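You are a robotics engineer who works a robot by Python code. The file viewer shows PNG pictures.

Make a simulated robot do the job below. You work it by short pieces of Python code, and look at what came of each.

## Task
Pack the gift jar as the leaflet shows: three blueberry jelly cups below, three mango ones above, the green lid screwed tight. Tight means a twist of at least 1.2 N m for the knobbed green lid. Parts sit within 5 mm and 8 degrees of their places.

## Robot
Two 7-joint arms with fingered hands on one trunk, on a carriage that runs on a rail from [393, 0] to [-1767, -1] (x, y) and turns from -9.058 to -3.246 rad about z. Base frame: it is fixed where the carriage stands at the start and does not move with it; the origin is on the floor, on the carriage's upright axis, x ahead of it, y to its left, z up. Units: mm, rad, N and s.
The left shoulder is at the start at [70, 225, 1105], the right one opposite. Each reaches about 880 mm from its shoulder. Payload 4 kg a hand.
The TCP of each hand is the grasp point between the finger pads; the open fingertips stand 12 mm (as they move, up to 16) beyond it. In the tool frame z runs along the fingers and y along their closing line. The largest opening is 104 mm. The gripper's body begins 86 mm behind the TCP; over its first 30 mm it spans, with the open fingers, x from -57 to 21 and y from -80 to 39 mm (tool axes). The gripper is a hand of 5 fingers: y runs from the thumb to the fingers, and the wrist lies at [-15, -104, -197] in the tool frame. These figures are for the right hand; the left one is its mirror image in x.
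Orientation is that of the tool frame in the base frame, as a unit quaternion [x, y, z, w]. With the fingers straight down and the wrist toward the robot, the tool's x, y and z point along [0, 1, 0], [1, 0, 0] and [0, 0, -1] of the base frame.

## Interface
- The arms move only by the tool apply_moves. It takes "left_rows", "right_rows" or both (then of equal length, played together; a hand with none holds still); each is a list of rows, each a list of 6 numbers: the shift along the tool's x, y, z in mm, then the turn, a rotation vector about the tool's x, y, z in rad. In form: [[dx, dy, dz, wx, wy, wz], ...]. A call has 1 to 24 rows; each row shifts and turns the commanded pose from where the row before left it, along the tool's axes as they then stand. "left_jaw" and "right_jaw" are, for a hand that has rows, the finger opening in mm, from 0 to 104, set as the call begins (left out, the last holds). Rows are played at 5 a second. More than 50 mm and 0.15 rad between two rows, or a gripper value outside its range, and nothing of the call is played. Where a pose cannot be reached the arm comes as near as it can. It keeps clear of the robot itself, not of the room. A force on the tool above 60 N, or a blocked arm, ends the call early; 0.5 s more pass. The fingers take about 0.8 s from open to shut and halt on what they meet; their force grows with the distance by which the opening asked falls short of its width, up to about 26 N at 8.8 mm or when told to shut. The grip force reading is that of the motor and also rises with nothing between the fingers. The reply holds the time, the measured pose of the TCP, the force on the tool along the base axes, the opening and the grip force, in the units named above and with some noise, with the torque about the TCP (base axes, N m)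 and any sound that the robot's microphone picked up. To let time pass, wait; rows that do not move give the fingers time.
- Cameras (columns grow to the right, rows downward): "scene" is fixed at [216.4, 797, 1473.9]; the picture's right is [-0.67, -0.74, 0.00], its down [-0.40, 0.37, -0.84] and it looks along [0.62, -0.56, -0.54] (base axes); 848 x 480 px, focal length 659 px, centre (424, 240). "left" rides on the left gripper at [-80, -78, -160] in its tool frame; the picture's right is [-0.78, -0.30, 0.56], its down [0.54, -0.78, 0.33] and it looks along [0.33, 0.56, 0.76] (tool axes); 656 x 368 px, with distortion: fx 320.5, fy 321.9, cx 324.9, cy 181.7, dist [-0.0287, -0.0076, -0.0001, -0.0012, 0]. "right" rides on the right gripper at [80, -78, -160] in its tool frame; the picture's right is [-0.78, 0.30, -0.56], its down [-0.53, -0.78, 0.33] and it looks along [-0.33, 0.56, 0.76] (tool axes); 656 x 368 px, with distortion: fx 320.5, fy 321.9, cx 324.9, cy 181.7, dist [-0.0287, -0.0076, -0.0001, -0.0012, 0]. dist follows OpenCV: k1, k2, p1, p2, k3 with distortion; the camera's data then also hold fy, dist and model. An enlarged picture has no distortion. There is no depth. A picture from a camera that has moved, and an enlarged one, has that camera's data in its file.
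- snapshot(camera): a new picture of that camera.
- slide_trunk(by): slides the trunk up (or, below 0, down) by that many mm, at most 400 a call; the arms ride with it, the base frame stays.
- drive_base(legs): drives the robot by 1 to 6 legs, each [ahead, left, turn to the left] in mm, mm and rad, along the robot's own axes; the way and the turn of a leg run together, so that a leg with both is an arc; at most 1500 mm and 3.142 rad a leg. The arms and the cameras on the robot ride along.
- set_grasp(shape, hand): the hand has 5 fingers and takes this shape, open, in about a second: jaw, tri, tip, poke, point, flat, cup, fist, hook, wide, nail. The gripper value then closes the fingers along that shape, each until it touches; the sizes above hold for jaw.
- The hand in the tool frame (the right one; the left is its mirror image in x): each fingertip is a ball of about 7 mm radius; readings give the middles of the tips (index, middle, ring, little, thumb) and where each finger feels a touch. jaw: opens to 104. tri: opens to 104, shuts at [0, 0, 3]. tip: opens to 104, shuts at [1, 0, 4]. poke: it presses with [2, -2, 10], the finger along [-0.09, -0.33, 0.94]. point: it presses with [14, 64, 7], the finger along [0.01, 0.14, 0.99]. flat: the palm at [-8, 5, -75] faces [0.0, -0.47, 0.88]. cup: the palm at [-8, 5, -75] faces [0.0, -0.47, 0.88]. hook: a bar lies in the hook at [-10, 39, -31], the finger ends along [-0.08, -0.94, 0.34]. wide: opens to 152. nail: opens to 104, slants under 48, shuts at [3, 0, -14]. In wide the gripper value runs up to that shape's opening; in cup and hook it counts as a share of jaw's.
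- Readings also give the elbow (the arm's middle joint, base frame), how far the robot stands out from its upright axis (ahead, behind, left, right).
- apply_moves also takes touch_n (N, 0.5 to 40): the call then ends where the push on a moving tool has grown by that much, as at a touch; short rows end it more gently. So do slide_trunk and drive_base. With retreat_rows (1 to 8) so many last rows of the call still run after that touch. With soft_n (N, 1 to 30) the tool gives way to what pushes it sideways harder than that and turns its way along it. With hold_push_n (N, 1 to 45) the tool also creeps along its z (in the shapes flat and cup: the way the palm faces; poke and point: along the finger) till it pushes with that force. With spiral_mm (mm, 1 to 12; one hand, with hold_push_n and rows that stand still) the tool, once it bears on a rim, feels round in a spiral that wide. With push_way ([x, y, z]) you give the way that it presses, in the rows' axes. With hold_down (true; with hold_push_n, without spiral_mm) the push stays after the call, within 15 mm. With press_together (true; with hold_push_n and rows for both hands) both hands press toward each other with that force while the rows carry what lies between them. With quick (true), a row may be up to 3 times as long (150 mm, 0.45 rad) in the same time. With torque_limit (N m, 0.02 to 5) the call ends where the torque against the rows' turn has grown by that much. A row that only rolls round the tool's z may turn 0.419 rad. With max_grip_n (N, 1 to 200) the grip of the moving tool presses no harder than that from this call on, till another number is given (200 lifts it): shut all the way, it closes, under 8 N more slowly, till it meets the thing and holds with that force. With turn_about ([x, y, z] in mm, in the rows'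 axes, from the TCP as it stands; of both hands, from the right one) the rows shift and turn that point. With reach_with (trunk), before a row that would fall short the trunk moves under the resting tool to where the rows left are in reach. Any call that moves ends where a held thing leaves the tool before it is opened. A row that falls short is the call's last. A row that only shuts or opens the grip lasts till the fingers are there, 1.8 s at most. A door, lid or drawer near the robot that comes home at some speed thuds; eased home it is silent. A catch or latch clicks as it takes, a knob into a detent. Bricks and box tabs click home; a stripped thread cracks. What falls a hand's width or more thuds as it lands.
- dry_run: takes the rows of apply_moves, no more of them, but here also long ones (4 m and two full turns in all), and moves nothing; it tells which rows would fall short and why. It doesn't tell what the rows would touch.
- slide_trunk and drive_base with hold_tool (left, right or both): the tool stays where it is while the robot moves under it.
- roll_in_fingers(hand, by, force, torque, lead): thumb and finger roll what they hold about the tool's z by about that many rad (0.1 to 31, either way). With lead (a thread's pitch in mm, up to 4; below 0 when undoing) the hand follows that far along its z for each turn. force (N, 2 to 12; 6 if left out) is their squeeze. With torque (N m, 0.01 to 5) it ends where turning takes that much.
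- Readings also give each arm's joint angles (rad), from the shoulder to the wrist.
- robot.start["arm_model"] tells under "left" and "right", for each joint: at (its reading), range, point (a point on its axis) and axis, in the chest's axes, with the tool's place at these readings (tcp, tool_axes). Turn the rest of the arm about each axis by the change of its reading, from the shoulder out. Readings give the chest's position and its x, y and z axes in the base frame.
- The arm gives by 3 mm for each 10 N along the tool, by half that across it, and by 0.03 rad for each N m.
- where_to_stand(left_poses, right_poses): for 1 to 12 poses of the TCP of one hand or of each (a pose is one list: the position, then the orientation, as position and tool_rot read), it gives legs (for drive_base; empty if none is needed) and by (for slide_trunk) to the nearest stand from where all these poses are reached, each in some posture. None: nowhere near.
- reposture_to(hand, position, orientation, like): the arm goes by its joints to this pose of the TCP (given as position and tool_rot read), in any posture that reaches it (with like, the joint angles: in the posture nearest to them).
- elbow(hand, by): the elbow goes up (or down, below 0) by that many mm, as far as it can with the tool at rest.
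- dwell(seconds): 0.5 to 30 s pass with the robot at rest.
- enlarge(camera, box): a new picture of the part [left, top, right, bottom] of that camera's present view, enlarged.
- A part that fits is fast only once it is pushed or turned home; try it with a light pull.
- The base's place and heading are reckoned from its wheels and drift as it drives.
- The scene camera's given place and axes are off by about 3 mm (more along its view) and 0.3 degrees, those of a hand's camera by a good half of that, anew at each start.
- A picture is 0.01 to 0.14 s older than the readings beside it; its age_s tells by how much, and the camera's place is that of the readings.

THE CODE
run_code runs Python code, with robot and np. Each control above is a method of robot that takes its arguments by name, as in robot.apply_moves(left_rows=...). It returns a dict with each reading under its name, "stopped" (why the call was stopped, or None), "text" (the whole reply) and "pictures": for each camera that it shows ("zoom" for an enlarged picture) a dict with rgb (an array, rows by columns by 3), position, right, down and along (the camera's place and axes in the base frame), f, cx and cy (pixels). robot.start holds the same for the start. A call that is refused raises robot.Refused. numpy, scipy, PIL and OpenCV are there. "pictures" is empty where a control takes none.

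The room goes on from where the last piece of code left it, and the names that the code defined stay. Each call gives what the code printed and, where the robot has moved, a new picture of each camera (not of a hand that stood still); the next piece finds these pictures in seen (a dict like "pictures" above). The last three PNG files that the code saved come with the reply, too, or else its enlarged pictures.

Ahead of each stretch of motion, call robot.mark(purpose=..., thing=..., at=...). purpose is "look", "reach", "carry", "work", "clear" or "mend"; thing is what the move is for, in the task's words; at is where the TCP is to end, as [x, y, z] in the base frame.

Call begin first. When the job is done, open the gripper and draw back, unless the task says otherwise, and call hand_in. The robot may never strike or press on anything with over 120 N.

Request:
begin()

```text
The code runs in /workdir/runs/start0.
time_s: 0.0
left_position: [447.5, 320.0, 1063.8]
left_tool_rot: [0.706, 0.708, 0.0, 0.0]
left_contact_force: [-0.8, -0.3, 0.6]
left_moment: [0.0, 0.02, -0.03]
left_finger_gap: 103.4
left_gripper_force: 0.0
left_shape: jaw
left_fingertips: [[-5.4, 58.1, 3.4], [11.2, 58.8, 4.2], [28.2, 59.8, 0.5], [43.2, 56.6, -19.2], [-0.7, -58.5, 2.3]]
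left_joint angles: [1.332, 1.306, -0.723, 2.21, 1.393, -1.676, 0.803]
left_elbow: [174.4, 550.0, 1095.7]
right_position: [618.8, -91.6, 1036.0]
right_tool_rot: [0.707, 0.707, -0.001, 0.001]
right_contact_force: [-0.2, -0.3, 1.0]
right_moment: [-0.01, 0.01, 0.02]
right_finger_gap: 103.4
right_gripper_force: 0.1
right_shape: jaw
right_fingertips: [[5.8, 57.5, 2.7], [-10.5, 59.1, 4.2], [-28.0, 58.8, 1.1], [-42.7, 56.8, -19.4], [-0.1, -59.3, 1.9]]
right_joint angles: [1.874, 0.548, -1.602, 1.655, -1.883, 1.391, -2.0]
right_elbow: [359.9, -386.7, 1193.8]
trunk travel left (down, up): [-600.0, 340.0]
robot x, y, heading: [-0.1, -0.3, 0.001]
stands out: [694.0, 1987.0, 625.0, 451.0]
chest position: [-0.3, 0.3, 1105.4]
chest axes: [[1.0, 0.0, 0.0], [0.0, 1.0, 0.0], [0.0, 0.0, 1.0]]
at 0 s; pictures: scene, right, left
```

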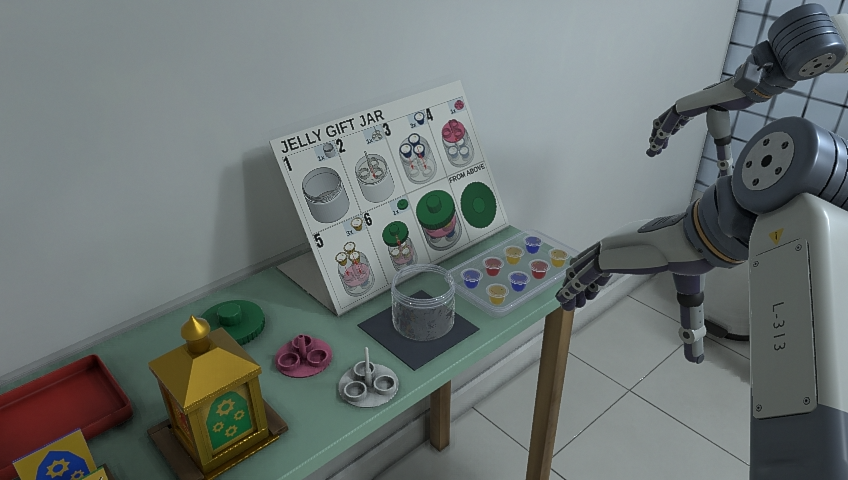

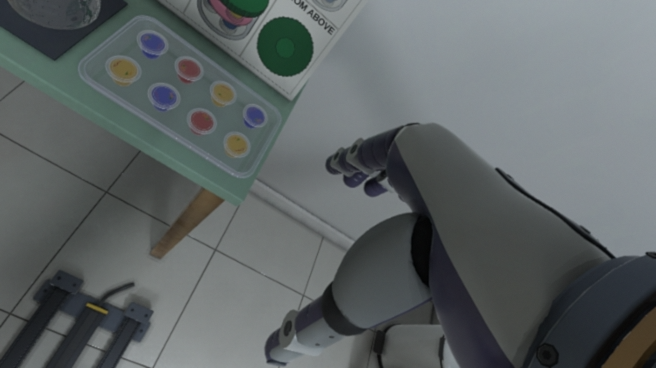

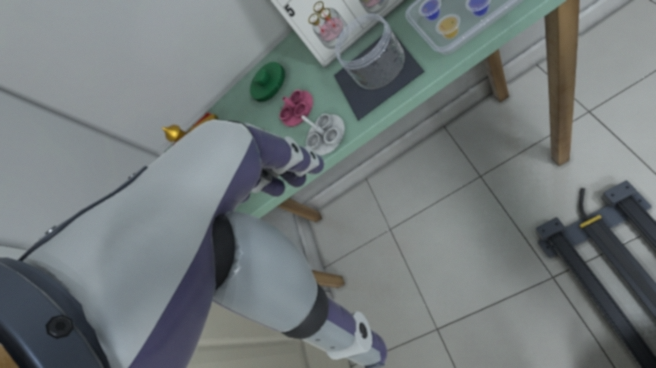

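```python
from PIL import Image
def save(p,name): Image.fromarray(p['rgb']).save(name)
print(robot.start.keys())
for k,v in robot.start['pictures'].items():
    print(k,{a:b for a,b in v.items() if a!='rgb'})
print(robot.start['arm_model'])
z=robot.enlarge(camera='scene',box=[265,75,515,320]); save(z['pictures']['zoom'],'a.png')
z=robot.enlarge(camera='scene',box=[270,120,410,230]); save(z['pictures']['zoom'],'b.png')
z=robot.enlarge(camera='scene',box=[380,85,500,190]); save(z['pictures']['zoom'],'c.png')
print({a:b for a,b in z['pictures']['zoom'].items() if a!='rgb'}, z['pictures']['zoom']['rgb'].shape)
```

```text
dict_keys(['stopped', 'text', 'time_s', 'left_position', 'left_tool_rot', 'left_contact_force', 'left_moment', 'left_finger_gap', 'left_gripper_force', 'left_shape', 'left_fingertips', 'left_joint angles', 'left_elbow', 'right_position', 'right_tool_rot', 'right_contact_force', 'right_moment', 'right_finger_gap', 'right_gripper_force', 'right_shape', 'right_fingertips', 'right_joint angles', 'right_elbow', 'trunk travel left (down, up)', 'robot x, y, heading', 'stands out', 'chest position', 'chest axes', 'pictures', 'arm_model'])
scene {'position': array([ 216.4,  797. , 1473.9]), 'right': array([-0.6723, -0.7402,  0.    ]), 'down': array([-0.4024,  0.3655, -0.8394]), 'along': array([ 0.6213, -0.5643, -0.5436]), 'f': 659.4, 'cx': 424.0, 'cy': 240.0, 'age_s': 0.045}
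right {'position': array([ 541. ,  -13.6, 1195.2]), 'right': array([ 0.296 , -0.7763,  0.5566]), 'down': array([-0.7762, -0.5351, -0.3335]), 'along': array([ 0.5567, -0.3333, -0.761 ]), 'f': 320.5, 'cx': 324.9, 'cy': 181.7, 'fy': 321.9, 'dist': array([-0.0287, -0.0076, -0.0001, -0.0012,  0.    ]), 'model': 'radial', 'age_s': 0.025}
left {'position': array([ 369.9,  239.6, 1224.1]), 'right': array([-0.2946, -0.7769, -0.5566]), 'down': array([-0.7773,  0.5336, -0.3334]), 'along': array([ 0.5559,  0.3345, -0.761 ]), 'f': 320.5, 'cx': 324.9, 'cy': 181.7, 'fy': 321.9, 'dist': array([-0.0287, -0.0076, -0.0001, -0.0012,  0.    ]), 'model': 'radial', 'age_s': 0.016}
{'left': {'at': [1.33116, 1.30551, -0.72292, 2.20924, 1.3926, -1.67587, 0.80215], 'range': [[-1.15192, 2.96706], [-0.40143, 2.56563], [-2.56563, 2.56563], [0.03491, 2.51327], [-2.86234, 2.86234], [-2.00713, 2.00713], [-3.00197, 3.00197]], 'point': [[70.0, 155.0, 0.0], [70.0, 225.0, 0.0], [96.0, 323.4, -6.3], [172.6, 549.6, -9.6], [236.2, 489.9, 47.5], [342.7, 334.4, 156.4], [375.8, 334.5, 112.5]], 'axis': [[0.0, -1.0, 0.0], [0.2374, 0.0, 0.9714], [-0.2547, -0.965, 0.0623], [0.5459, -0.1966, -0.8144], [-0.4891, 0.7144, -0.5004], [-0.5727, -0.6957, -0.4336], [-0.603, -0.0009, 0.7978]], 'slides': [False, False, False, False, False, False, False], 'tcp': [447.4, 319.6, -40.7], 'tool_axes': [[-0.0012, 1.0, 0.0002], [1.0, 0.0012, 0.0015], [0.0015, 0.0002, -1.0]]}, 'right': {'at': [1.87413, 0.54768, -1.60186, 1.65475, -1.88338, 1.39103, -2.00067], 'range': [[-1.15192, 2.96706], [-0.40143, 2.56563], [-2.56563, 2.56563], [0.03491, 2.51327], [-2.86234, 2.86234], [-2.00713, 2.00713], [-3.00197, 3.00197]], 'point': [[70.0, -155.0, 0.0], [70.0, -225.0, 0.0], [153.1, -278.1, 26.0], [357.1, -385.0, 89.2], [418.8, -302.4, 105.2], [513.7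, -107.8, 127.8], [546.7, -107.8, 83.9]], 'axis': [[0.0, -1.0, 0.0], [0.2987, 0.0, -0.9543], [0.8148, -0.5206, 0.255], [-0.2831, 0.0265, 0.9587], [0.4357, 0.894, 0.104], [-0.7259, 0.4174, -0.5466], [0.6015, -0.0002, -0.7989]], 'slides': [False, False, False, False, False, False, False], 'tcp': [618.0, -92.8, -69.5], 'tool_axes': [[0.0006, 1.0, 0.0002], [1.0, -0.0006, -0.0004], [-0.0004, 0.0002, -1.0]]}}
{'position': array([ 216.4,  797. , 1473.9]), 'right': array([-0.6723, -0.7402,  0.    ]), 'down': array([-0.4024,  0.3655, -0.8394]), 'along': array([ 0.6213, -0.5643, -0.5436]), 'f': 3014.4, 'cx': 350.9, 'cy': 708.6, 'age_s': 0.045} (480, 848, 3)
at 0 s; pictures: a.png, b.png, c.png
```

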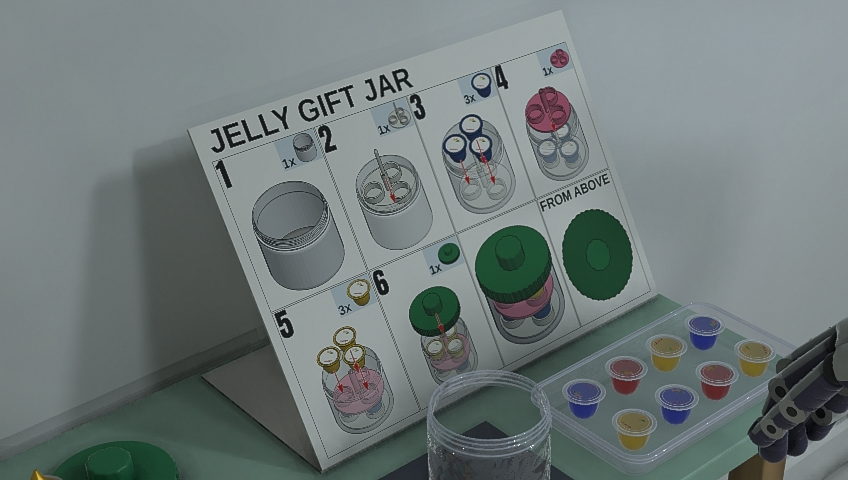

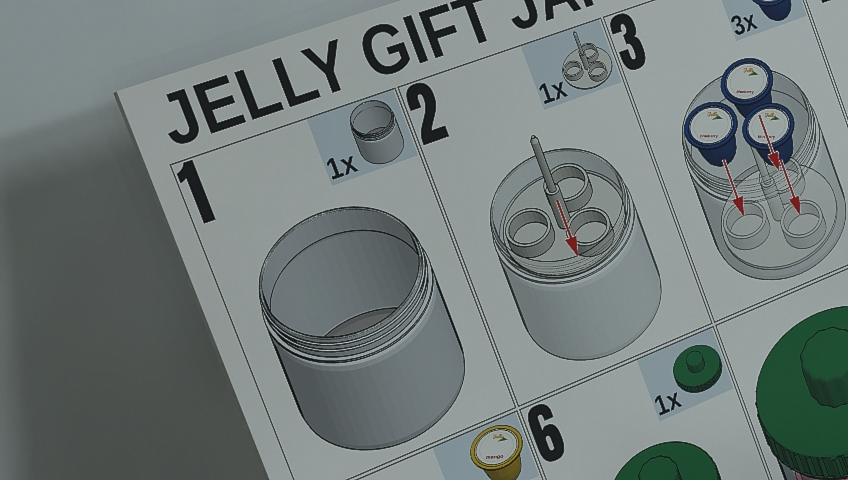

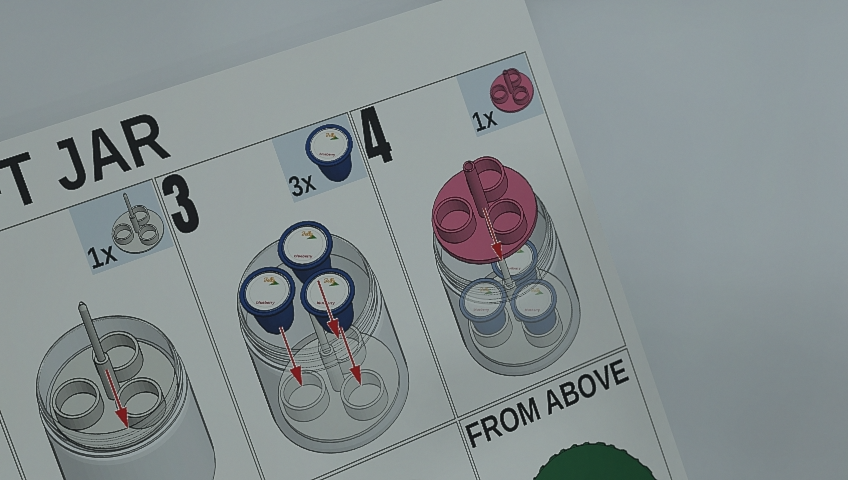

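```python
Z={}
def zoom(cam,box,name):
    z=robot.enlarge(camera=cam,box=box)['pictures']['zoom']; save(z,name+'.png'); Z[name]=z; return z
zoom('scene',[315,185,505,305],'a')
zoom('scene',[265,325,415,415],'b')
zoom('scene',[440,225,590,320],'c')
```

```text
at 0 s; pictures: a.png, b.png, c.png
```

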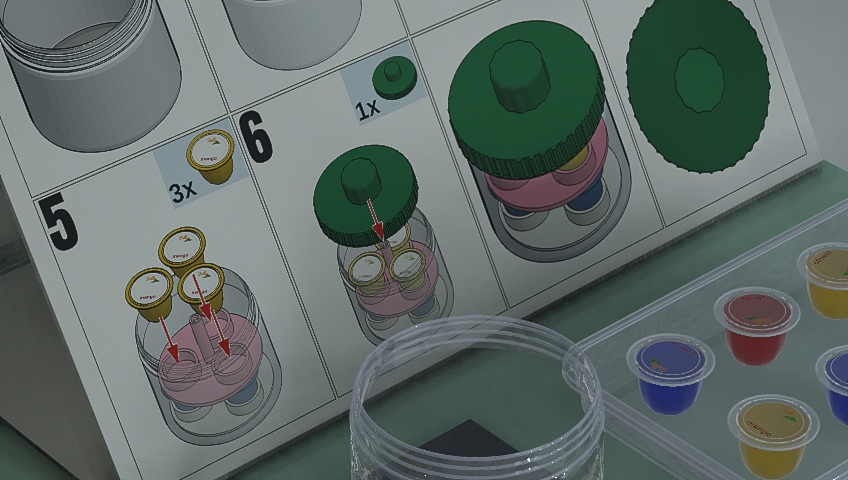

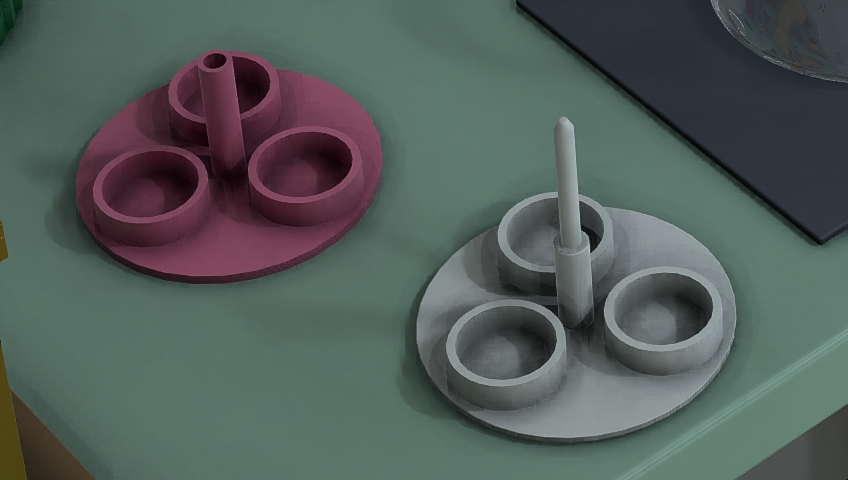

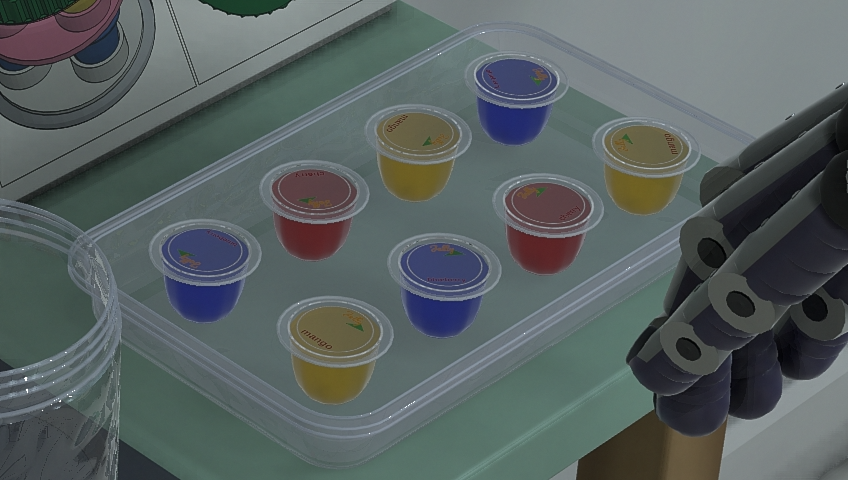

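```python
zoom('scene',[345,255,505,372],'d')
zoom('scene',[180,285,300,355],'e')
zoom('right',[60,0,300,200],'f')
```

```text
at 0 s; pictures: d.png, e.png, f.png
```

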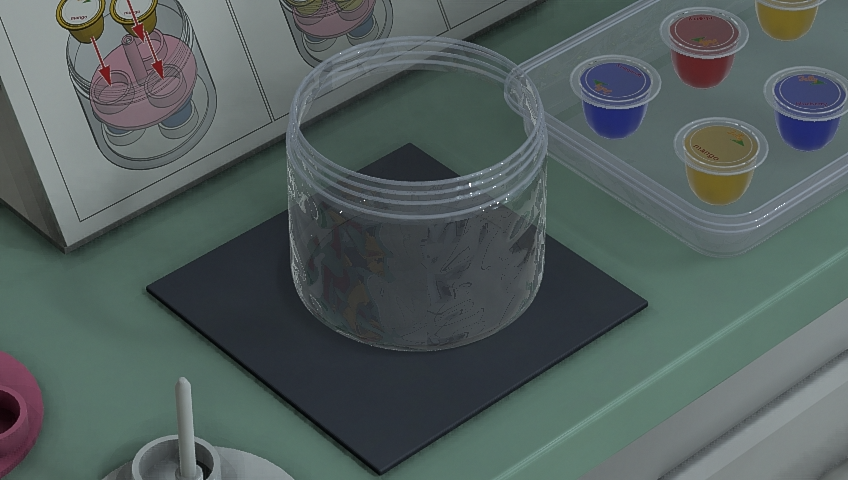

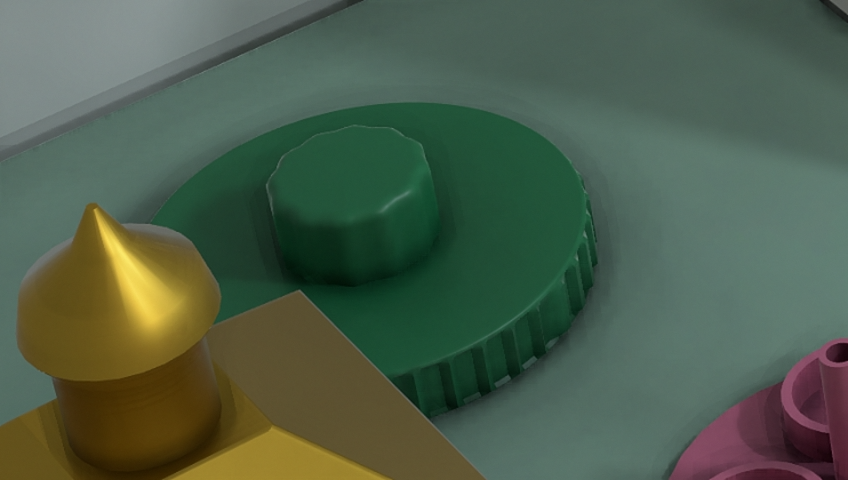

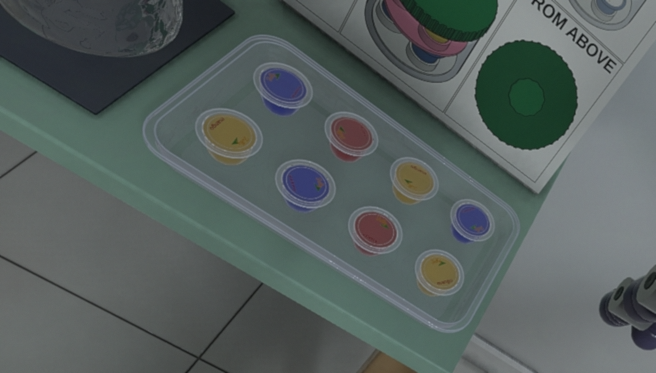

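```python
zoom('left',[240,50,370,160],'g')
zoom('left',[310,0,450,125],'h')
zoom('right',[0,0,140,80],'i')
```

```text
at 0 s; pictures: g.png, h.png, i.png
```

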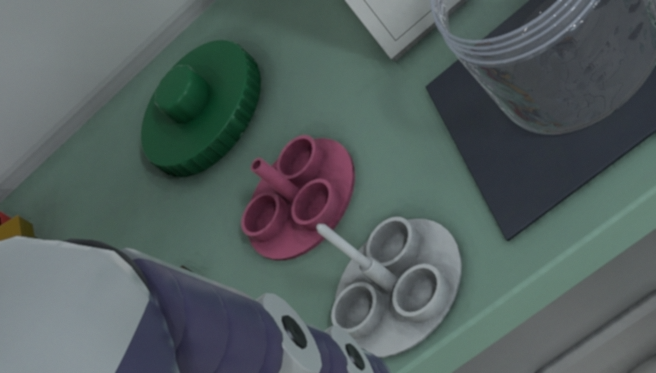

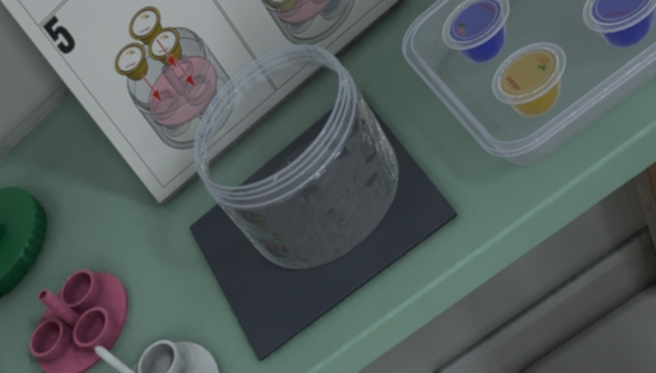

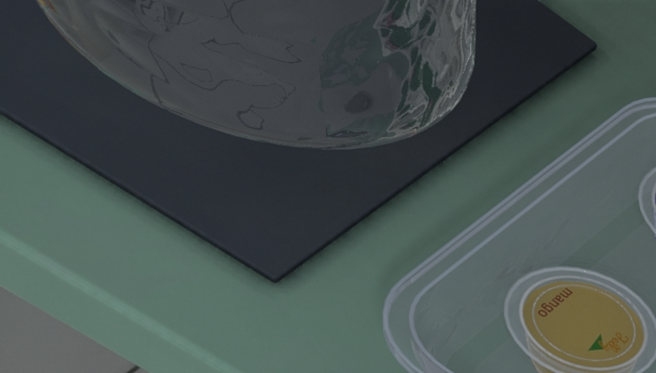

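```python
import cv2
def ray(p,u,v):
    if 'dist' in p and p.get('dist') is not None:
        K=np.array([[p['f'],0,p['cx']],[0,p.get('fy',p['f']),p['cy']],[0,0,1]])
        x,y=cv2.undistortPoints(np.array([[[u,v]]],float),K,np.array(p['dist']))[0,0]
    else:
        x=(u-p['cx'])/p['f']; y=(v-p['cy'])/p.get('fy',p['f'])
    d=np.array(p['right'])*x+np.array(p['down'])*y+np.array(p['along'])
    return np.array(p['position'],float), d/np.linalg.norm(d)
def tri(*obs):
    A=np.zeros((3,3));b=np.zeros(3);rs=[ray(*o) for o in obs]
    for o,d in rs:
        M=np.eye(3)-np.outer(d,d);A+=M;b+=M@o
    X=np.linalg.solve(A,b)
    return X.round(1),[round(float(np.linalg.norm(np.cross(X-o,d))),1) for o,d in rs]
def onz(p,u,v,z):
    o,d=ray(p,u,v); return o+d*(z-o[2])/d[2]
def proj(p,X):
    X=np.atleast_2d(np.array(X,float))-np.array(p['position'])
    c=np.stack([X@p['right'],X@p['down'],X@p['along']],1)
    x=c[:,0]/c[:,2];y=c[:,1]/c[:,2]
    if p.get('dist') is not None:
        k1,k2,p1,p2,k3=p['dist'];r2=x*x+y*y;g=1+k1*r2+k2*r2*r2
        x,y=x*g+2*p1*x*y+p2*(r2+2*x*x), y*g+p1*(r2+2*y*y)+2*p2*x*y
    return np.stack([p['cx']+p['f']*x,p['cy']+p.get('fy',p['f'])*y],1)
print('mat near-right',tri((Z['d'],647,303),(Z['h'],456,214),(Z['i'],275,280)))
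print('mat near-left',tri((Z['d'],381,472),(Z['h'],261,359),(Z['g'],507,239)))
print('mat far-left',tri((Z['d'],146,289),(Z['h'],190,228),(Z['g'],426,87)))
print('mat far-right',tri((Z['d'],410,143),(Z['i'],596,46)))
print('white tip',tri((Z['b'],564,119),(Z['g'],319,227)))
print('pink top',tri((Z['b'],215,61),(Z['g'],257,164)))
print('knob',tri((Z['e'],348,174),(Z['g'],174,87)))
cups={'b1':((205,252),(283,85)),'r1':((314,191),(351,133)),'m2':((418,133),(414,178)),'b3':((516,79),(472,219)),'m1':((335,329),(229,132)),'b2':((444,265),(305,183)),'r2':((547,203),(375,230)),'m3':((646,146),(439,272))}
for k,(a,b) in cups.items(): print(k,tri((Z['c'],*a),(Z['f'],*b)))
```

```text
mat near-right (array([759.8, 188.9, 784. ]), [5.6, 3.0, 2.9])
mat near-left (array([757.2, 327.6, 786.6]), [4.9, 2.3, 2.6])
mat far-left (array([893.6, 328.6, 787.4]), [4.8, 2.2, 2.6])
mat far-right (array([896. , 188.3, 784.3]), [4.0, 4.0])
white tip (array([776.8, 396.8, 857.7]), [2.7, 2.7])
pink top (array([889.1, 433.3, 826.8]), [3.2, 3.2])
knob (array([1025.4,  478.2,  818.3]), [2.8, 2.8])
b1 (array([843. , 120.8, 812. ]), [4.3, 4.3])
r1 (array([842.2,  67.7, 812.9]), [4.5, 4.5])
m2 (array([841.4,  14.3, 813.6]), [4.6, 4.6])
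b3 (array([840.7, -38.4, 814.2]), [5.0, 5.0])
m1 (array([783.8, 121. , 812.4]), [4.3, 4.3])
b2 (array([783.2,  67.6, 812.5]), [4.4, 4.4])
r2 (array([782.8,  13.9, 812.7]), [4.2, 4.2])
m3 (array([782. , -39.1, 813.1]), [4.8, 4.8])
at 0 s; pictures: none, as the robot has not moved
```

```python
from scipy.optimize import least_squares
from scipy.spatial.transform import Rotation as Rot
print('LR only',tri((Z['h'],456,214),(Z['i'],275,280)))
print('m1 LR',tri((Z['h'],529,73),(Z['i'],577,324)),'b1',tri((Z['h'],475,20),(Z['f'],283,85)))
# leaflet corners
S0=robot.start['pictures']
zoom('scene',[385,255,465,350],'j')
zoom('scene',[325,340,410,412],'k')
zoom('scene',[268,328,342,384],'l')
for k in 'jkl': print(Z[k]['f'])
```

```text
LR only (array([763.8, 189.8, 783.1]), [0.3, 0.3])
m1 LR (array([786. , 122.2, 814.8]), [0.2, 0.2]) b1 (array([847.6, 121.8, 813.6]), [0.4, 0.4])
3331.7
4396.0
5652.0
at 0 s; pictures: j.png, k.png, l.png
```

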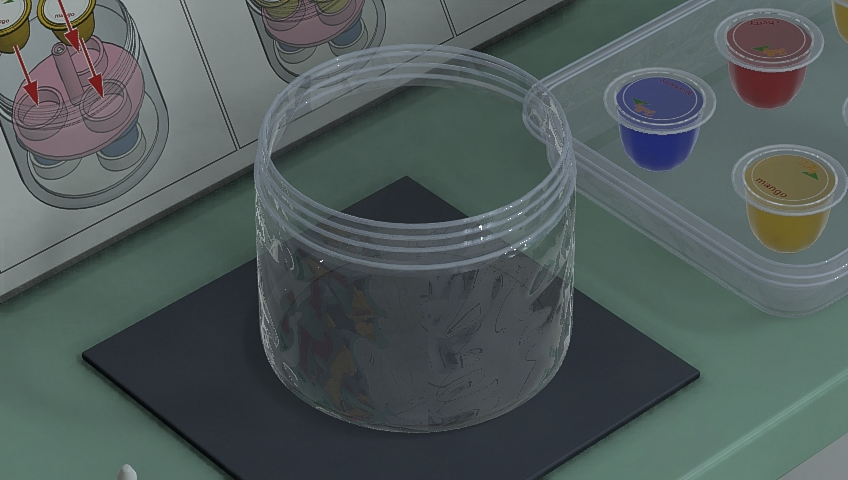

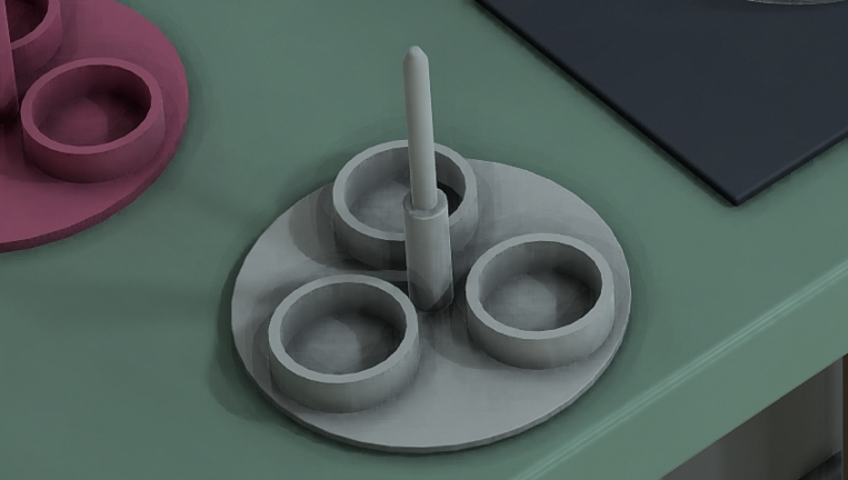

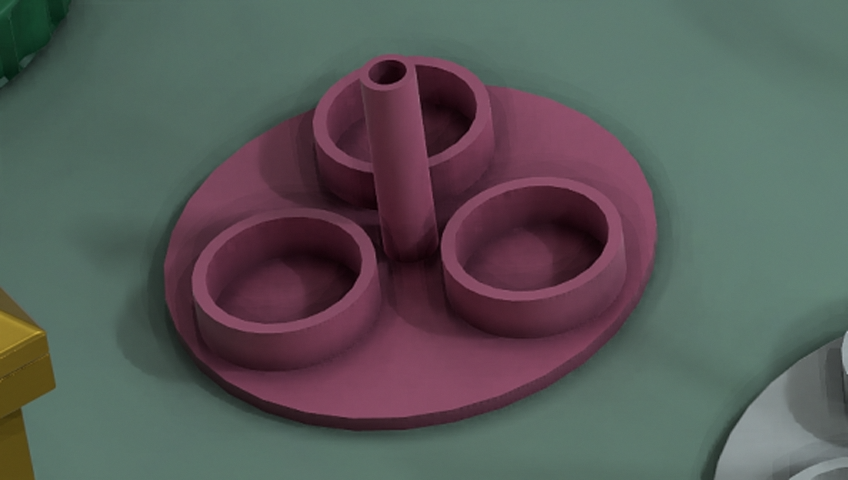

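```python
camof={k:'scene' for k in 'abcdejkl'}; camof.update(f='right',i='right',g='left',h='left')
pts={'mnr':[('d',647,303),('h',456,214),('i',275,280)],'mnl':[('d',381,471),('h',261,358),('g',507,238)],
'mfl':[('d',146,289),('h',190,228),('g',426,87)],'mfr':[('d',410,143),('i',596,46)],
'wt':[('k',415,48),('g',319,227)],'pt':[('l',387,72),('g',257,164)],'kn':[('e',348,174),('g',174,87)],
'wr0':[('k',343,328),('g',353,306)],'wr1':[('k',540,286),('g',415,288)],'wr2':[('k',403,190),('g',388,241)],
'pr0':[('l',285,270),('g',261,214)],'pr1':[('l',532,238),('g',310,201)],'pr2':[('l',401,113),('g',295,157)],
'lf':[('d',67,248),('h',160,200),('g',391,56)]}
for k,(a,b) in cups.items(): pts[k]=[('c',*a),('f',*b)]
pts['m1']+= [('h',529,73),('i',577,324)]; pts['b1']+=[('h',475,20)]
def corr(p,c):
    q=dict(p);R=Rot.from_rotvec(c[3:]).as_matrix()
    q['position']=np.array(p['position'])+c[:3]
    for a in('right','down','along'): q[a]=R@np.array(p[a])
    return q
names=list(pts);cams=['scene','left','right']
X0=np.array([tri(*[(Z[o[0]],o[1],o[2]) for o in pts[n]])[0] for n in names])
def res(x):
    C=dict(zip(cams,x[:18].reshape(3,6)));X=x[18:].reshape(-1,3);r=[]
    for n,P in zip(names,X):
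        for im,u,v in pts[n]:
            r+=list((proj(corr(Z[im],C[camof[im]]),P)[0]-[u,v])/(Z[im]['f']/1000*0.5))
    r+=list(C['scene'][:3]/4)+list(C['scene'][3:]/0.005)
    for c in cams[1:]: r+=list(C[c][:3]/1.8)+list(C[c][3:]/0.003)
    ix=lambda n:names.index(n)
    for grp in (['mnr','mnl','mfl','mfr'],list(cups),['wr0','wr1','wr2','pr0','pr1','pr2']):
        zz=X[[ix(n) for n in grp],2]; r+=list((zz-zz.mean())/0.3)
    return np.array(r)
s=least_squares(res,np.r_[np.zeros(18),X0.ravel()],x_scale='jac')
C0=dict(zip(cams,s.x[:18].reshape(3,6)));P0=dict(zip(names,s.x[18:].reshape(-1,3)))
np.set_printoptions(suppress=True,precision=4,linewidth=150)
print(C0,np.abs(s.fun).max(),s.cost)
for n in names: print(n,P0[n].round(1))
ZC={k:corr(Z[k],C0[camof[k]]) for k in camof}
def fitcirc(p,uv,z):
    P=np.array([onz(p,u,v,z)[:2] for u,v in uv])
    A=np.c_[2*P,np.ones(len(P))];b=(P**2).sum(1);w=np.linalg.lstsq(A,b,rcond=None)[0]
    r=np.sqrt(w[2]+w[0]**2+w[1]**2)
    return w[:2].round(1),round(r,1),np.abs(np.linalg.norm(P-w[:2],axis=1)-r).max().round(2)
zt=P0['mnr'][2]
print('white disc',fitcirc(ZC['k'],[(232,310),(430,447),(631,290),(520,166),(290,207),(300,410),(560,405)],zt))
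print('white ring out',fitcirc(ZC['k'],[(268,335),(418,320),(340,382),(347,274)],P0['wr0'][2]),'in',fitcirc(ZC['k'],[(280,333),(406,322),(340,374),(347,281)],P0['wr0'][2]))
print('pink disc',fitcirc(ZC['l'],[(164,275),(370,418),(657,215),(520,90),(240,155),(230,382),(560,357)],zt))
print('flange',fitcirc(ZC['j'],[(603,102),(717,101),(660,67),(660,136)],P0['b1'][2]))
for z in (860,865,870,875):
    print(z,fitcirc(ZC['j'],[(265,138),(416,45),(567,138),(416,229),(310,203),(520,205)],z),fitcirc(ZC['h'],[(195,150),(300,44),(350,80),(300,160),(225,191),(235,75)],z))
```

```text
{'scene': array([ 1.716 ,  1.8746, -1.6357, -0.0021, -0.0047,  0.0041]), 'left': array([ 0.2806, -0.2104, -0.4135,  0.0019,  0.0017,  0.0006]), 'right': array([-0.6283, -0.1692,  0.7446,  0.0016,  0.0016, -0.0009])} 4.3816787519660725 45.59509452087776
mnr [763.1 190.5 782.8]
mnl [762.9 328.8 783. ]
mfl [900.9 330.2 782.9]
mfr [901.7 190.8 783.1]
wt [782.9 398.8 855. ]
pt [896.4 435.7 823.9]
kn [1033.8  481.1  815.1]
wr0 [781.6 423.2 793.5]
wr1 [763.7 384.6 793.6]
wr2 [805.8 388.4 793.5]
pr0 [895.6 460.2 793.4]
pr1 [874.3 424.4 793.7]
pr2 [916.7 423.3 793.6]
lf [941.  339.7 786.4]
b1 [847.9 122.6 811.9]
r1 [847.8  69.1 812.1]
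m2 [847.5  15.2 812.1]
b3 [847.5 -38.2 812.2]
m1 [787.4 123.  812.3]
b2 [787.8  69.1 812.1]
r2 [787.3  15.  812.1]
m3 [787.3 -38.5 812.1]
white disc (array([784.8, 397.1]), np.float64(43.1), np.float64(0.94))
white ring out (array([781.3, 423.4]), np.float64(15.7), np.float64(0.08)) in (array([781.4, 423.3]), np.float64(13.4), np.float64(0.1))
pink disc (array([897.5, 434.8]), np.float64(42.8), np.float64(1.31))
flange (array([847.2, 123.7]), np.float64(19.7), np.float64(0.36))
860 (array([839.9, 241.2]), np.float64(47.6), np.float64(0.86)) (array([840.8, 244.6]), np.float64(49.2), np.float64(1.75))
865 (array([834.8, 245.8]), np.float64(47.2), np.float64(0.86)) (array([834.4, 244.6]), np.float64(48.5), np.float64(1.73))
870 (array([829.7, 250.3]), np.float64(46.8), np.float64(0.85)) (array([827.9, 244.5]), np.float64(47.9), np.float64(1.71))
875 (array([824.6, 254.9]), np.float64(46.4), np.float64(0.84)) (array([821.4, 244.4]), np.float64(47.2), np.float64(1.68))
at 0 s; pictures: none, as the robot has not moved
```

```python
AM=robot.start['arm_model']
def fk(hand,q,full=False):
    m=AM[hand];R=np.eye(3);t=np.zeros(3);pts_=[];axs=[]
    for i in range(7):
        a=np.array(m['axis'][i]);a=a/np.linalg.norm(a);p=np.array(m['point'][i])
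        pts_.append(R@p+t);axs.append(R@a)
        Ri=Rot.from_rotvec(a*(q[i]-m['at'][i])).as_matrix()
        t=R@(p-Ri@p)+t;R=R@Ri
    P=R@np.array(m['tcp'])+t;T=R@np.array(m['tool_axes']).T
    return (P,T,np.array(pts_),np.array(axs)) if full else (P,T)
def Rz(a): return Rot.from_rotvec([0,0,a]).as_matrix()
RD=np.array([[0,1,0],[1,0,0],[0,0,-1.]]).T
def down(yaw): return Rz(yaw)@RD
def ik(hand,P,T,q0,stand,it=60):
    c=np.array([stand[0],0,stand[2]]);H=Rz(stand[1]);Pc=H.T@(np.array(P)-c);Tc=H.T@T
    lo,hi=np.array(AM[hand]['range']).T;q=np.array(q0,float)
    for _ in range(it):
        p,t,pp,ax=fk(hand,q,True)
        e=np.r_[(Pc-p)/300,Rot.from_matrix(Tc@t.T).as_rotvec()]
        if np.abs(e).max()<1e-3: break
        J=np.r_[np.cross(ax,p-pp).T/300,ax.T]
        w=np.clip(np.minimum(q-lo,hi-q)/0.4,0.02,1)
        dq=w*(J.T@np.linalg.solve((J*w)@J.T+1e-3*np.eye(6),e))
        q=np.clip(q+dq*min(1,0.25/np.abs(dq).max()),lo+.02,hi-.02)
    return q,np.abs(e).max(),np.minimum(q-lo,hi-q).min()
print('lantern top',tri((corr(S0['scene'],C0['scene']),193,316),(corr(S0['left'],C0['left']),164,131)))
sc=corr(S0['scene'],C0['scene'])
for nm,uv,z in [('table front',(300,465),781),('table front r',(530,297),781),('lantern base',(288,431),781),('lantern base',(149,431),781)]: print(nm,onz(sc,*uv,z).round())
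o,d=ray(sc,270,139);print('leaflet top left',o+d*(340-o[1])/d[1])
for stand in [(300,0.2,1105),(350,0.2,1105),(350,0.3,1105),(390,0.2,1105),(390,0.35,1105),(350,0.3,1200)]:
    out=[]
    for hand,P in [('right',(835,245,840)),('left',(835,245,890)),('left',(1034,481,805)),('left',(783,399,845)),('right',(787,-38,812)),('right',(848,122,812))]:
        q,e,mg=ik(hand,P,down(0.5 if hand=='right' else 0.2),AM[hand]['at'],stand,150);rg=[]
        for sg in(-1,1):
            qq=q.copy();y=0.5 if hand=='right' else 0.2
            for k in range(35):
                q2,e2,m2=ik(hand,P,down(y+sg*.1),qq,stand,25)
                if e2>3e-3:break
                y+=sg*.1;qq=q2
            rg.append(round(y,1))
        out.append((round(e,3),rg))
    print(stand,out)
```

```text
lantern top (array([836.7, 600.8, 985.9]), [2.8, 2.8])
table front [733. 548. 781.]
table front r [764.  64. 781.]
lantern base [790. 530. 781.]
lantern base [915. 668. 781.]
leaflet top left [1088.5438  340.     1049.1731]
(300, 0.2, 1105) [(np.float64(0.001), [-0.7, 1.3]), (np.float64(0.001), [-3.3, 2.5]), (np.float64(0.001), [0.2, 0.8]), (np.float64(0.0), [-3.3, 2.4]), (np.float64(0.0), [-3.0, 1.2]), (np.float64(0.0), [-3.0, 1.2])]
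(350, 0.2, 1105) [(np.float64(0.0), [-0.8, 1.4]), (np.float64(0.0), [-3.3, 2.3]), (np.float64(0.0), [-0.5, 1.5]), (np.float64(0.0), [-3.3, 2.2]), (np.float64(0.0), [-3.0, 1.3]), (np.float64(0.0), [-3.0, 1.3])]
(350, 0.3, 1105) [(np.float64(0.0), [-1.3, 1.4]), (np.float64(0.0), [-3.3, 2.5]), (np.float64(0.0), [-0.2, 1.2]), (np.float64(0.0), [-3.3, 2.3]), (np.float64(0.0), [-3.0, 1.4]), (np.float64(0.0), [-3.0, 1.4])]
(390, 0.2, 1105) [(np.float64(0.0), [-0.8, 1.5]), (np.float64(0.0), [-3.3, 1.8]), (np.float64(0.0), [-0.8, 1.8]), (np.float64(0.0), [-3.3, 2.1]), (np.float64(0.016), [0.5, 0.5]), (np.float64(0.0), [-3.0, 1.4])]
(390, 0.35, 1105) [(np.float64(0.0), [-3.0, 1.6]), (np.float64(0.0), [-3.3, 2.4]), (np.float64(0.0), [-0.5, 1.5]), (np.float64(0.0), [-3.3, 2.2]), (np.float64(0.134), [0.5, 0.5]), (np.float64(0.0), [-3.0, 1.5])]
(350, 0.3, 1200) [(np.float64(0.001), [-1.2, 1.4]), (np.float64(0.0), [-3.3, 2.1]), (np.float64(0.0), [0.1, 0.9]), (np.float64(0.0), [-3.3, 2.4]), (np.float64(0.021), [0.5, 1.5]), (np.float64(0.0), [-3.0, 1.4])]
at 0 s; pictures: none, as the robot has not moved
```

```python
robot.mark(purpose='reach',thing='white holder',at=[783,399,845])
r=robot.set_grasp(shape='tip',hand='left')
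r=robot.set_grasp(shape='tip',hand='right')
print(r['text'])
zoom('scene',[540,170,800,380],'a')
zoom('scene',[630,20,800,190],'b')
```

```text
time_s: 1.8
left_position: [447.4, 320.0, 1063.8]
left_tool_rot: [0.706, 0.708, 0.0, 0.0]
left_contact_force: [-0.8, -0.2, -0.7]
left_moment: [0.01, 0.03, -0.02]
left_finger_gap: 104.0
left_gripper_force: 0.1
left_shape: tip
left_fingertips: [[-0.4, 58.0, 1.7], [9.0, -3.7, -46.4], [25.1, -7.7, -55.4], [36.1, -8.3, -62.0], [0.4, -59.2, 1.7]]
left_joint angles: [1.332, 1.306, -0.723, 2.21, 1.393, -1.676, 0.803]
left_elbow: [174.4, 550.0, 1095.7]
right_position: [618.7, -91.6, 1036.0]
right_tool_rot: [0.708, 0.707, -0.001, 0.001]
right_contact_force: [1.0, -0.4, 0.3]
right_moment: [0.0, 0.0, -0.03]
right_finger_gap: 103.5
right_gripper_force: 0.2
right_shape: tip
right_fingertips: [[0.0, 57.6, 3.1], [-9.4, -3.8, -42.2], [-24.6, -8.0, -49.2], [-36.3, -9.9, -56.2], [-0.1, -59.3, 1.9]]
right_joint angles: [1.874, 0.548, -1.602, 1.655, -1.883, 1.391, -2.0]
right_elbow: [359.9, -386.7, 1193.8]
trunk travel left (down, up): [-600.0, 340.0]
robot x, y, heading: [-0.1, -0.3, 0.001]
stands out: [685.0, 1987.0, 625.0, 451.0]
chest position: [-0.3, 0.3, 1105.4]
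chest axes: [[1.0, 0.0, 0.0], [0.0, 1.0, 0.0], [0.0, 0.0, 1.0]]
at 2 s; pictures: scene, a.png, b.png
```

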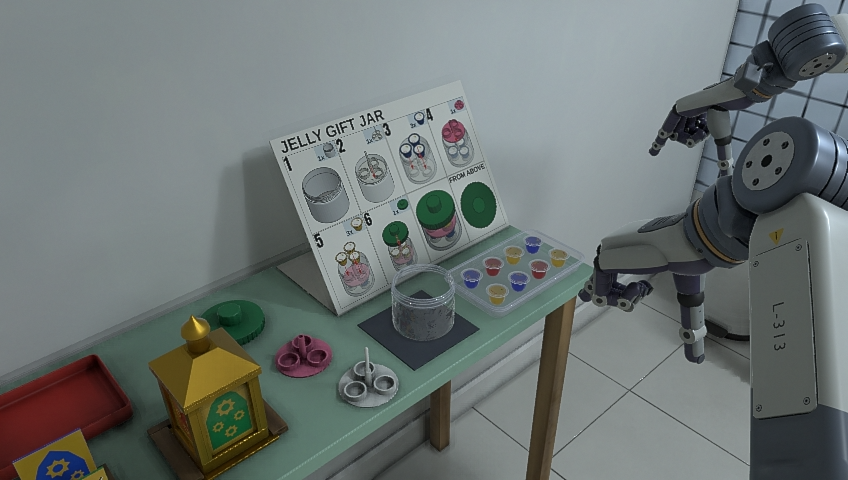

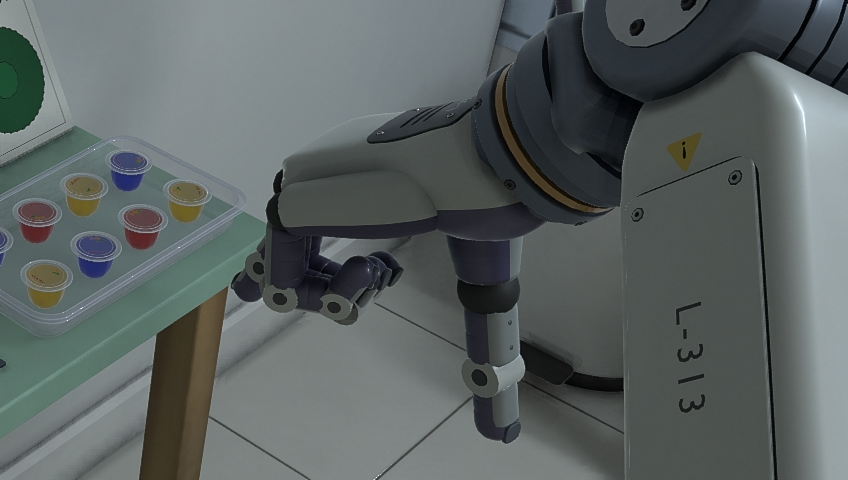

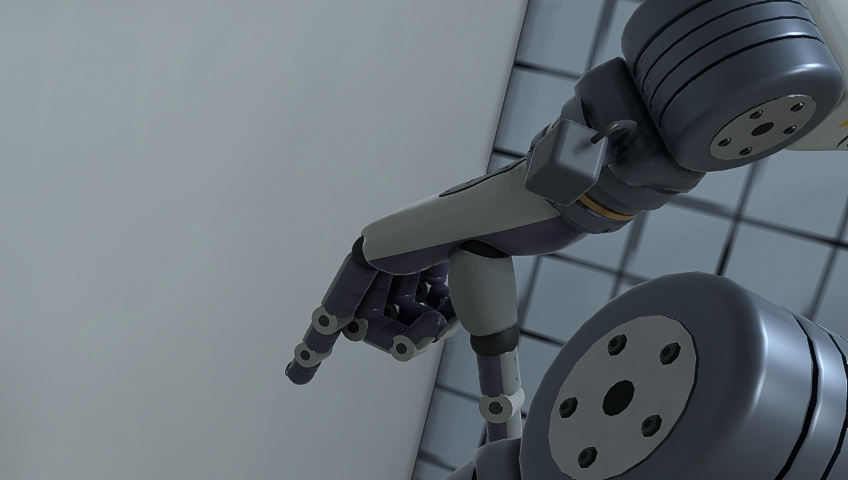

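```python
def state(): 
    return last
last=r
z=zoom('right',[240,100,520,368],'a')
z=zoom('left',[136,100,416,368],'b')
z=zoom('scene',[640,95,745,175],'c')
```

```text
at 2 s; pictures: a.png, b.png, c.png
```

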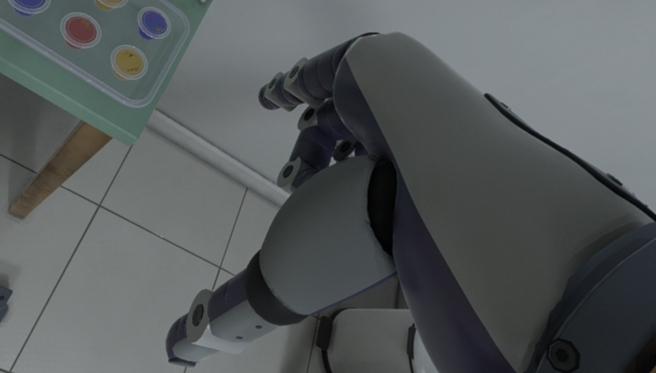

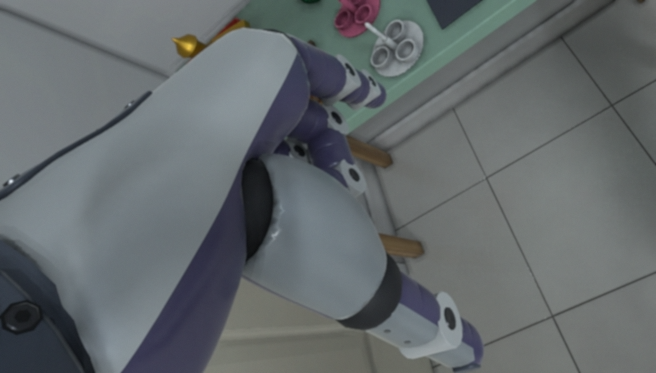

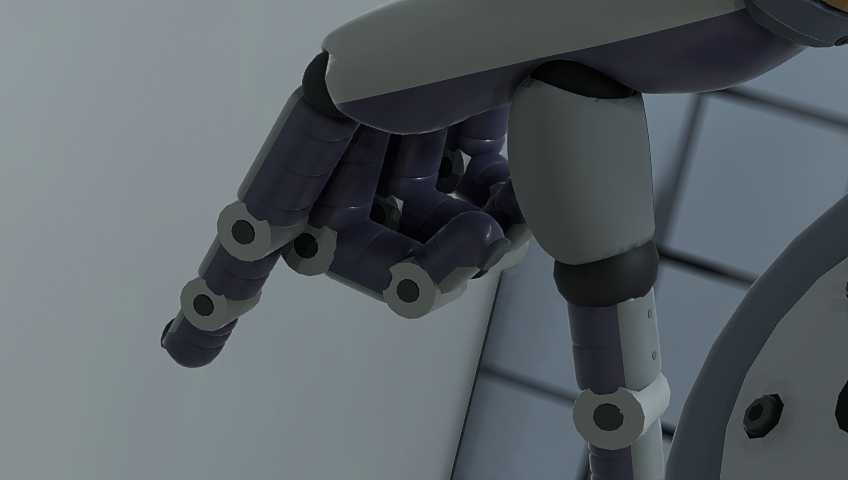

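```python
def pose(hand,r=None):
    r=r or last
    return np.array(r[hand+'_position'],float),Rot.from_quat(r[hand+'_tool_rot']).as_matrix()
P,T=pose('right')
a=corr(Z['a'],C0['right']);c=corr(Z['c'],C0['scene'])
for n,ua,uc in [('idx DIP',(276,87),(203,305)),('idx PIP',(295,74),(243,231)),('mid PIP',(308,115),(305,245)),('mid DIP',(289,171),(407,290)),('thumb IP',(198,315),(608,417)),('idx tip',(272,97),(192,339))]:
    X,e=tri((a,*ua),(c,*uc));print(n,(T.T@(X-P)).round(1),e)
print(proj(c,P+T@np.array([0,57.6,3.1])),proj(a,P+T@np.array([0,57.6,3.1])),proj(a,P+T@np.array([0,-59.3,1.9])))
```

```text
idx DIP [  4.5  52.4 -11.1] [0.7, 0.7]
idx PIP [ 10.3  42.8 -36.1] [0.8, 0.8]
mid PIP [ -4.6  33.2 -31.1] [0.9, 0.9]
mid DIP [ -4.6   5.  -28.7] [0.4, 0.4]
thumb IP [  8.4 -55.5 -20.5] [0.0, 0.0]
idx tip [-1.5 56.5  1.7] [0.7, 0.7]
[[185.846  346.2689]] [[269.4463  93.673 ]] [[184.5483 333.0643]]
at 2 s; pictures: none, as the robot has not moved
```

```python
def Ry(a): return Rot.from_rotvec([0,a,0]).as_matrix()
def Rx(a): return Rot.from_rotvec([a,0,0]).as_matrix()
def cupR(hand,th,lean,pitch=0):
    return down(th+np.pi/2)@Rx(pitch)@Ry(-lean) if hand=='right' else down(th-np.pi/2)@Rx(pitch)@Ry(lean)
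d2r=np.pi/180
for stand in [(320,0.2,1105),(330,0.35,1105),(300,0.45,1105),(370,0.3,1105)]:
    print(stand)
    for hand,th0 in (('right',-70),('left',80)):
        P=lambda th:np.array([835+24.5*np.cos(th*d2r),245+24.5*np.sin(th*d2r),842])
        q,e,mg=ik(hand,P(th0),cupR(hand,th0*d2r,.4),AM[hand]['at'],stand,200);rg=[]
        for sg in(-1,1):
            qq=q.copy();th=th0
            for k in range(40):
                q2,e2,m2=ik(hand,P(th+sg*5),cupR(hand,(th+sg*5)*d2r,.4),qq,stand,30)
                if e2>3e-3:break
                th+=sg*5;qq=q2
            rg.append(th)
        print(' ',hand,round(e,3),q.round(2),rg)
z=zoom('scene',[478,278,518,310],'a')
```

```text
(320, 0.2, 1105)
  right 0.001 [ 1.65 -0.19 -1.89  1.34 -2.14  1.51 -1.8 ] [-105, 5]
  left 0.0 [ 1.1   0.71 -1.25  2.01  0.53 -1.51  0.67] [-100, 255]
(330, 0.35, 1105)
  right 0.0 [ 1.66 -0.   -1.9   1.52 -2.14  1.59 -1.68] [-140, 10]
  left 0.001 [ 1.16  0.52 -1.31  1.91  0.54 -1.48  0.63] [-95, 260]
(300, 0.45, 1105)
  right 0.0 [ 1.66  0.15 -1.91  1.55 -2.15  1.57 -1.69] [-160, 10]
  left 0.0 [ 1.21  0.34 -1.35  1.7   0.56 -1.39  0.56] [-65, 200]
(370, 0.3, 1105)
  right 0.0 [ 1.66 -0.09 -1.89  1.56 -2.12  1.63 -1.61] [-130, 70]
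  left 0.0 [ 1.1   0.65 -1.29  2.1   0.52 -1.56  0.7 ] [-105, 255]
at 2 s; pictures: a.png
```

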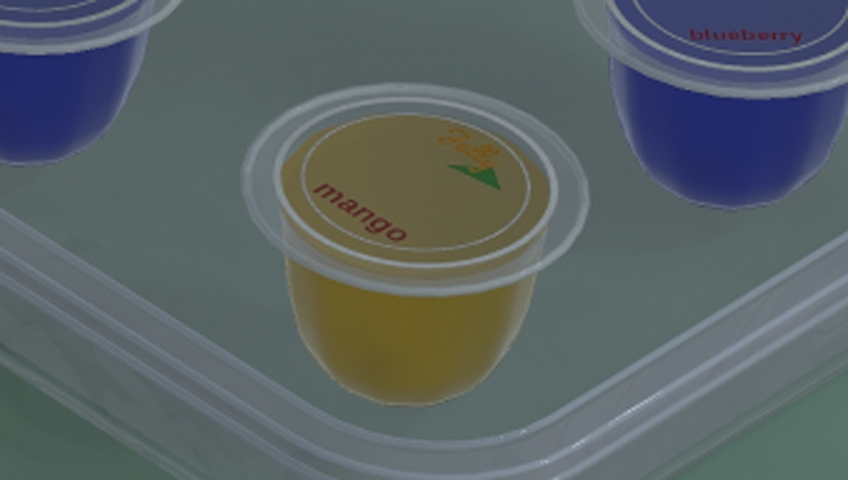

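```python
rc=corr(S0['right'],C0['right'])
foot=tri((sc,509,226),(rc,292,100));print('leaflet right foot',foot)
o,d=ray(sc,463,80);print('top right',o+d*(foot[0][1]-o[1])/d[1])
topx=(o+d*(foot[0][1]-o[1])/d[1])[0]
if topx>1065:
    robot.mark(purpose='reach',thing='white holder',at=[783,399,850])
    last=robot.drive_base(legs=[[325,0,0],[0,0,0.22]]);print(last['text'])
```

```text
leaflet right foot (array([941.7, -79. , 785.8]), [1.4, 1.4])
top right [1082.0707  -79.     1048.6086]
time_s: 5.1
left_position: [692.2, 411.4, 1064.2]
left_tool_rot: [0.623, 0.782, 0.001, 0.001]
left_contact_force: [-0.4, 0.0, -0.3]
left_moment: [-0.04, -0.02, -0.01]
left_finger_gap: 104.0
left_gripper_force: 0.1
left_shape: tip
left_fingertips: [[-0.4, 58.0, 1.7], [9.0, -3.7, -46.4], [25.1, -7.7, -55.4], [36.1, -8.3, -62.0], [0.4, -59.2, 1.7]]
left_joint angles: [1.332, 1.306, -0.723, 2.21, 1.393, -1.676, 0.803]
left_elbow: [375.7, 574.6, 1097.3]
right_position: [950.2, 46.8, 1036.2]
right_tool_rot: [0.624, 0.781, 0.0, 0.0]
right_contact_force: [-0.1, -0.3, 0.3]
right_moment: [-0.02, -0.02, 0.01]
right_finger_gap: 104.2
right_gripper_force: 0.0
right_shape: tip
right_fingertips: [[-0.7, 58.1, 2.0], [-8.5, -3.6, -47.3], [-25.6, -6.9, -54.2], [-36.3, -9.5, -61.4], [-0.2, -59.1, 1.9]]
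right_joint angles: [1.874, 0.548, -1.602, 1.655, -1.883, 1.391, -2.0]
right_elbow: [759.6, -294.9, 1193.7]
trunk travel left (down, up): [-600.0, 340.0]
robot x, y, heading: [326.2, 1.1, 0.225]
stands out: [685.0, 2284.0, 636.0, 450.0]
chest position: [327.3, -0.0, 1104.2]
chest axes: [[0.9751, 0.2219, 0.0003], [-0.2219, 0.9751, -0.0004], [-0.0004, 0.0003, 1.0]]
at 5 s; pictures: scene, right, left
```

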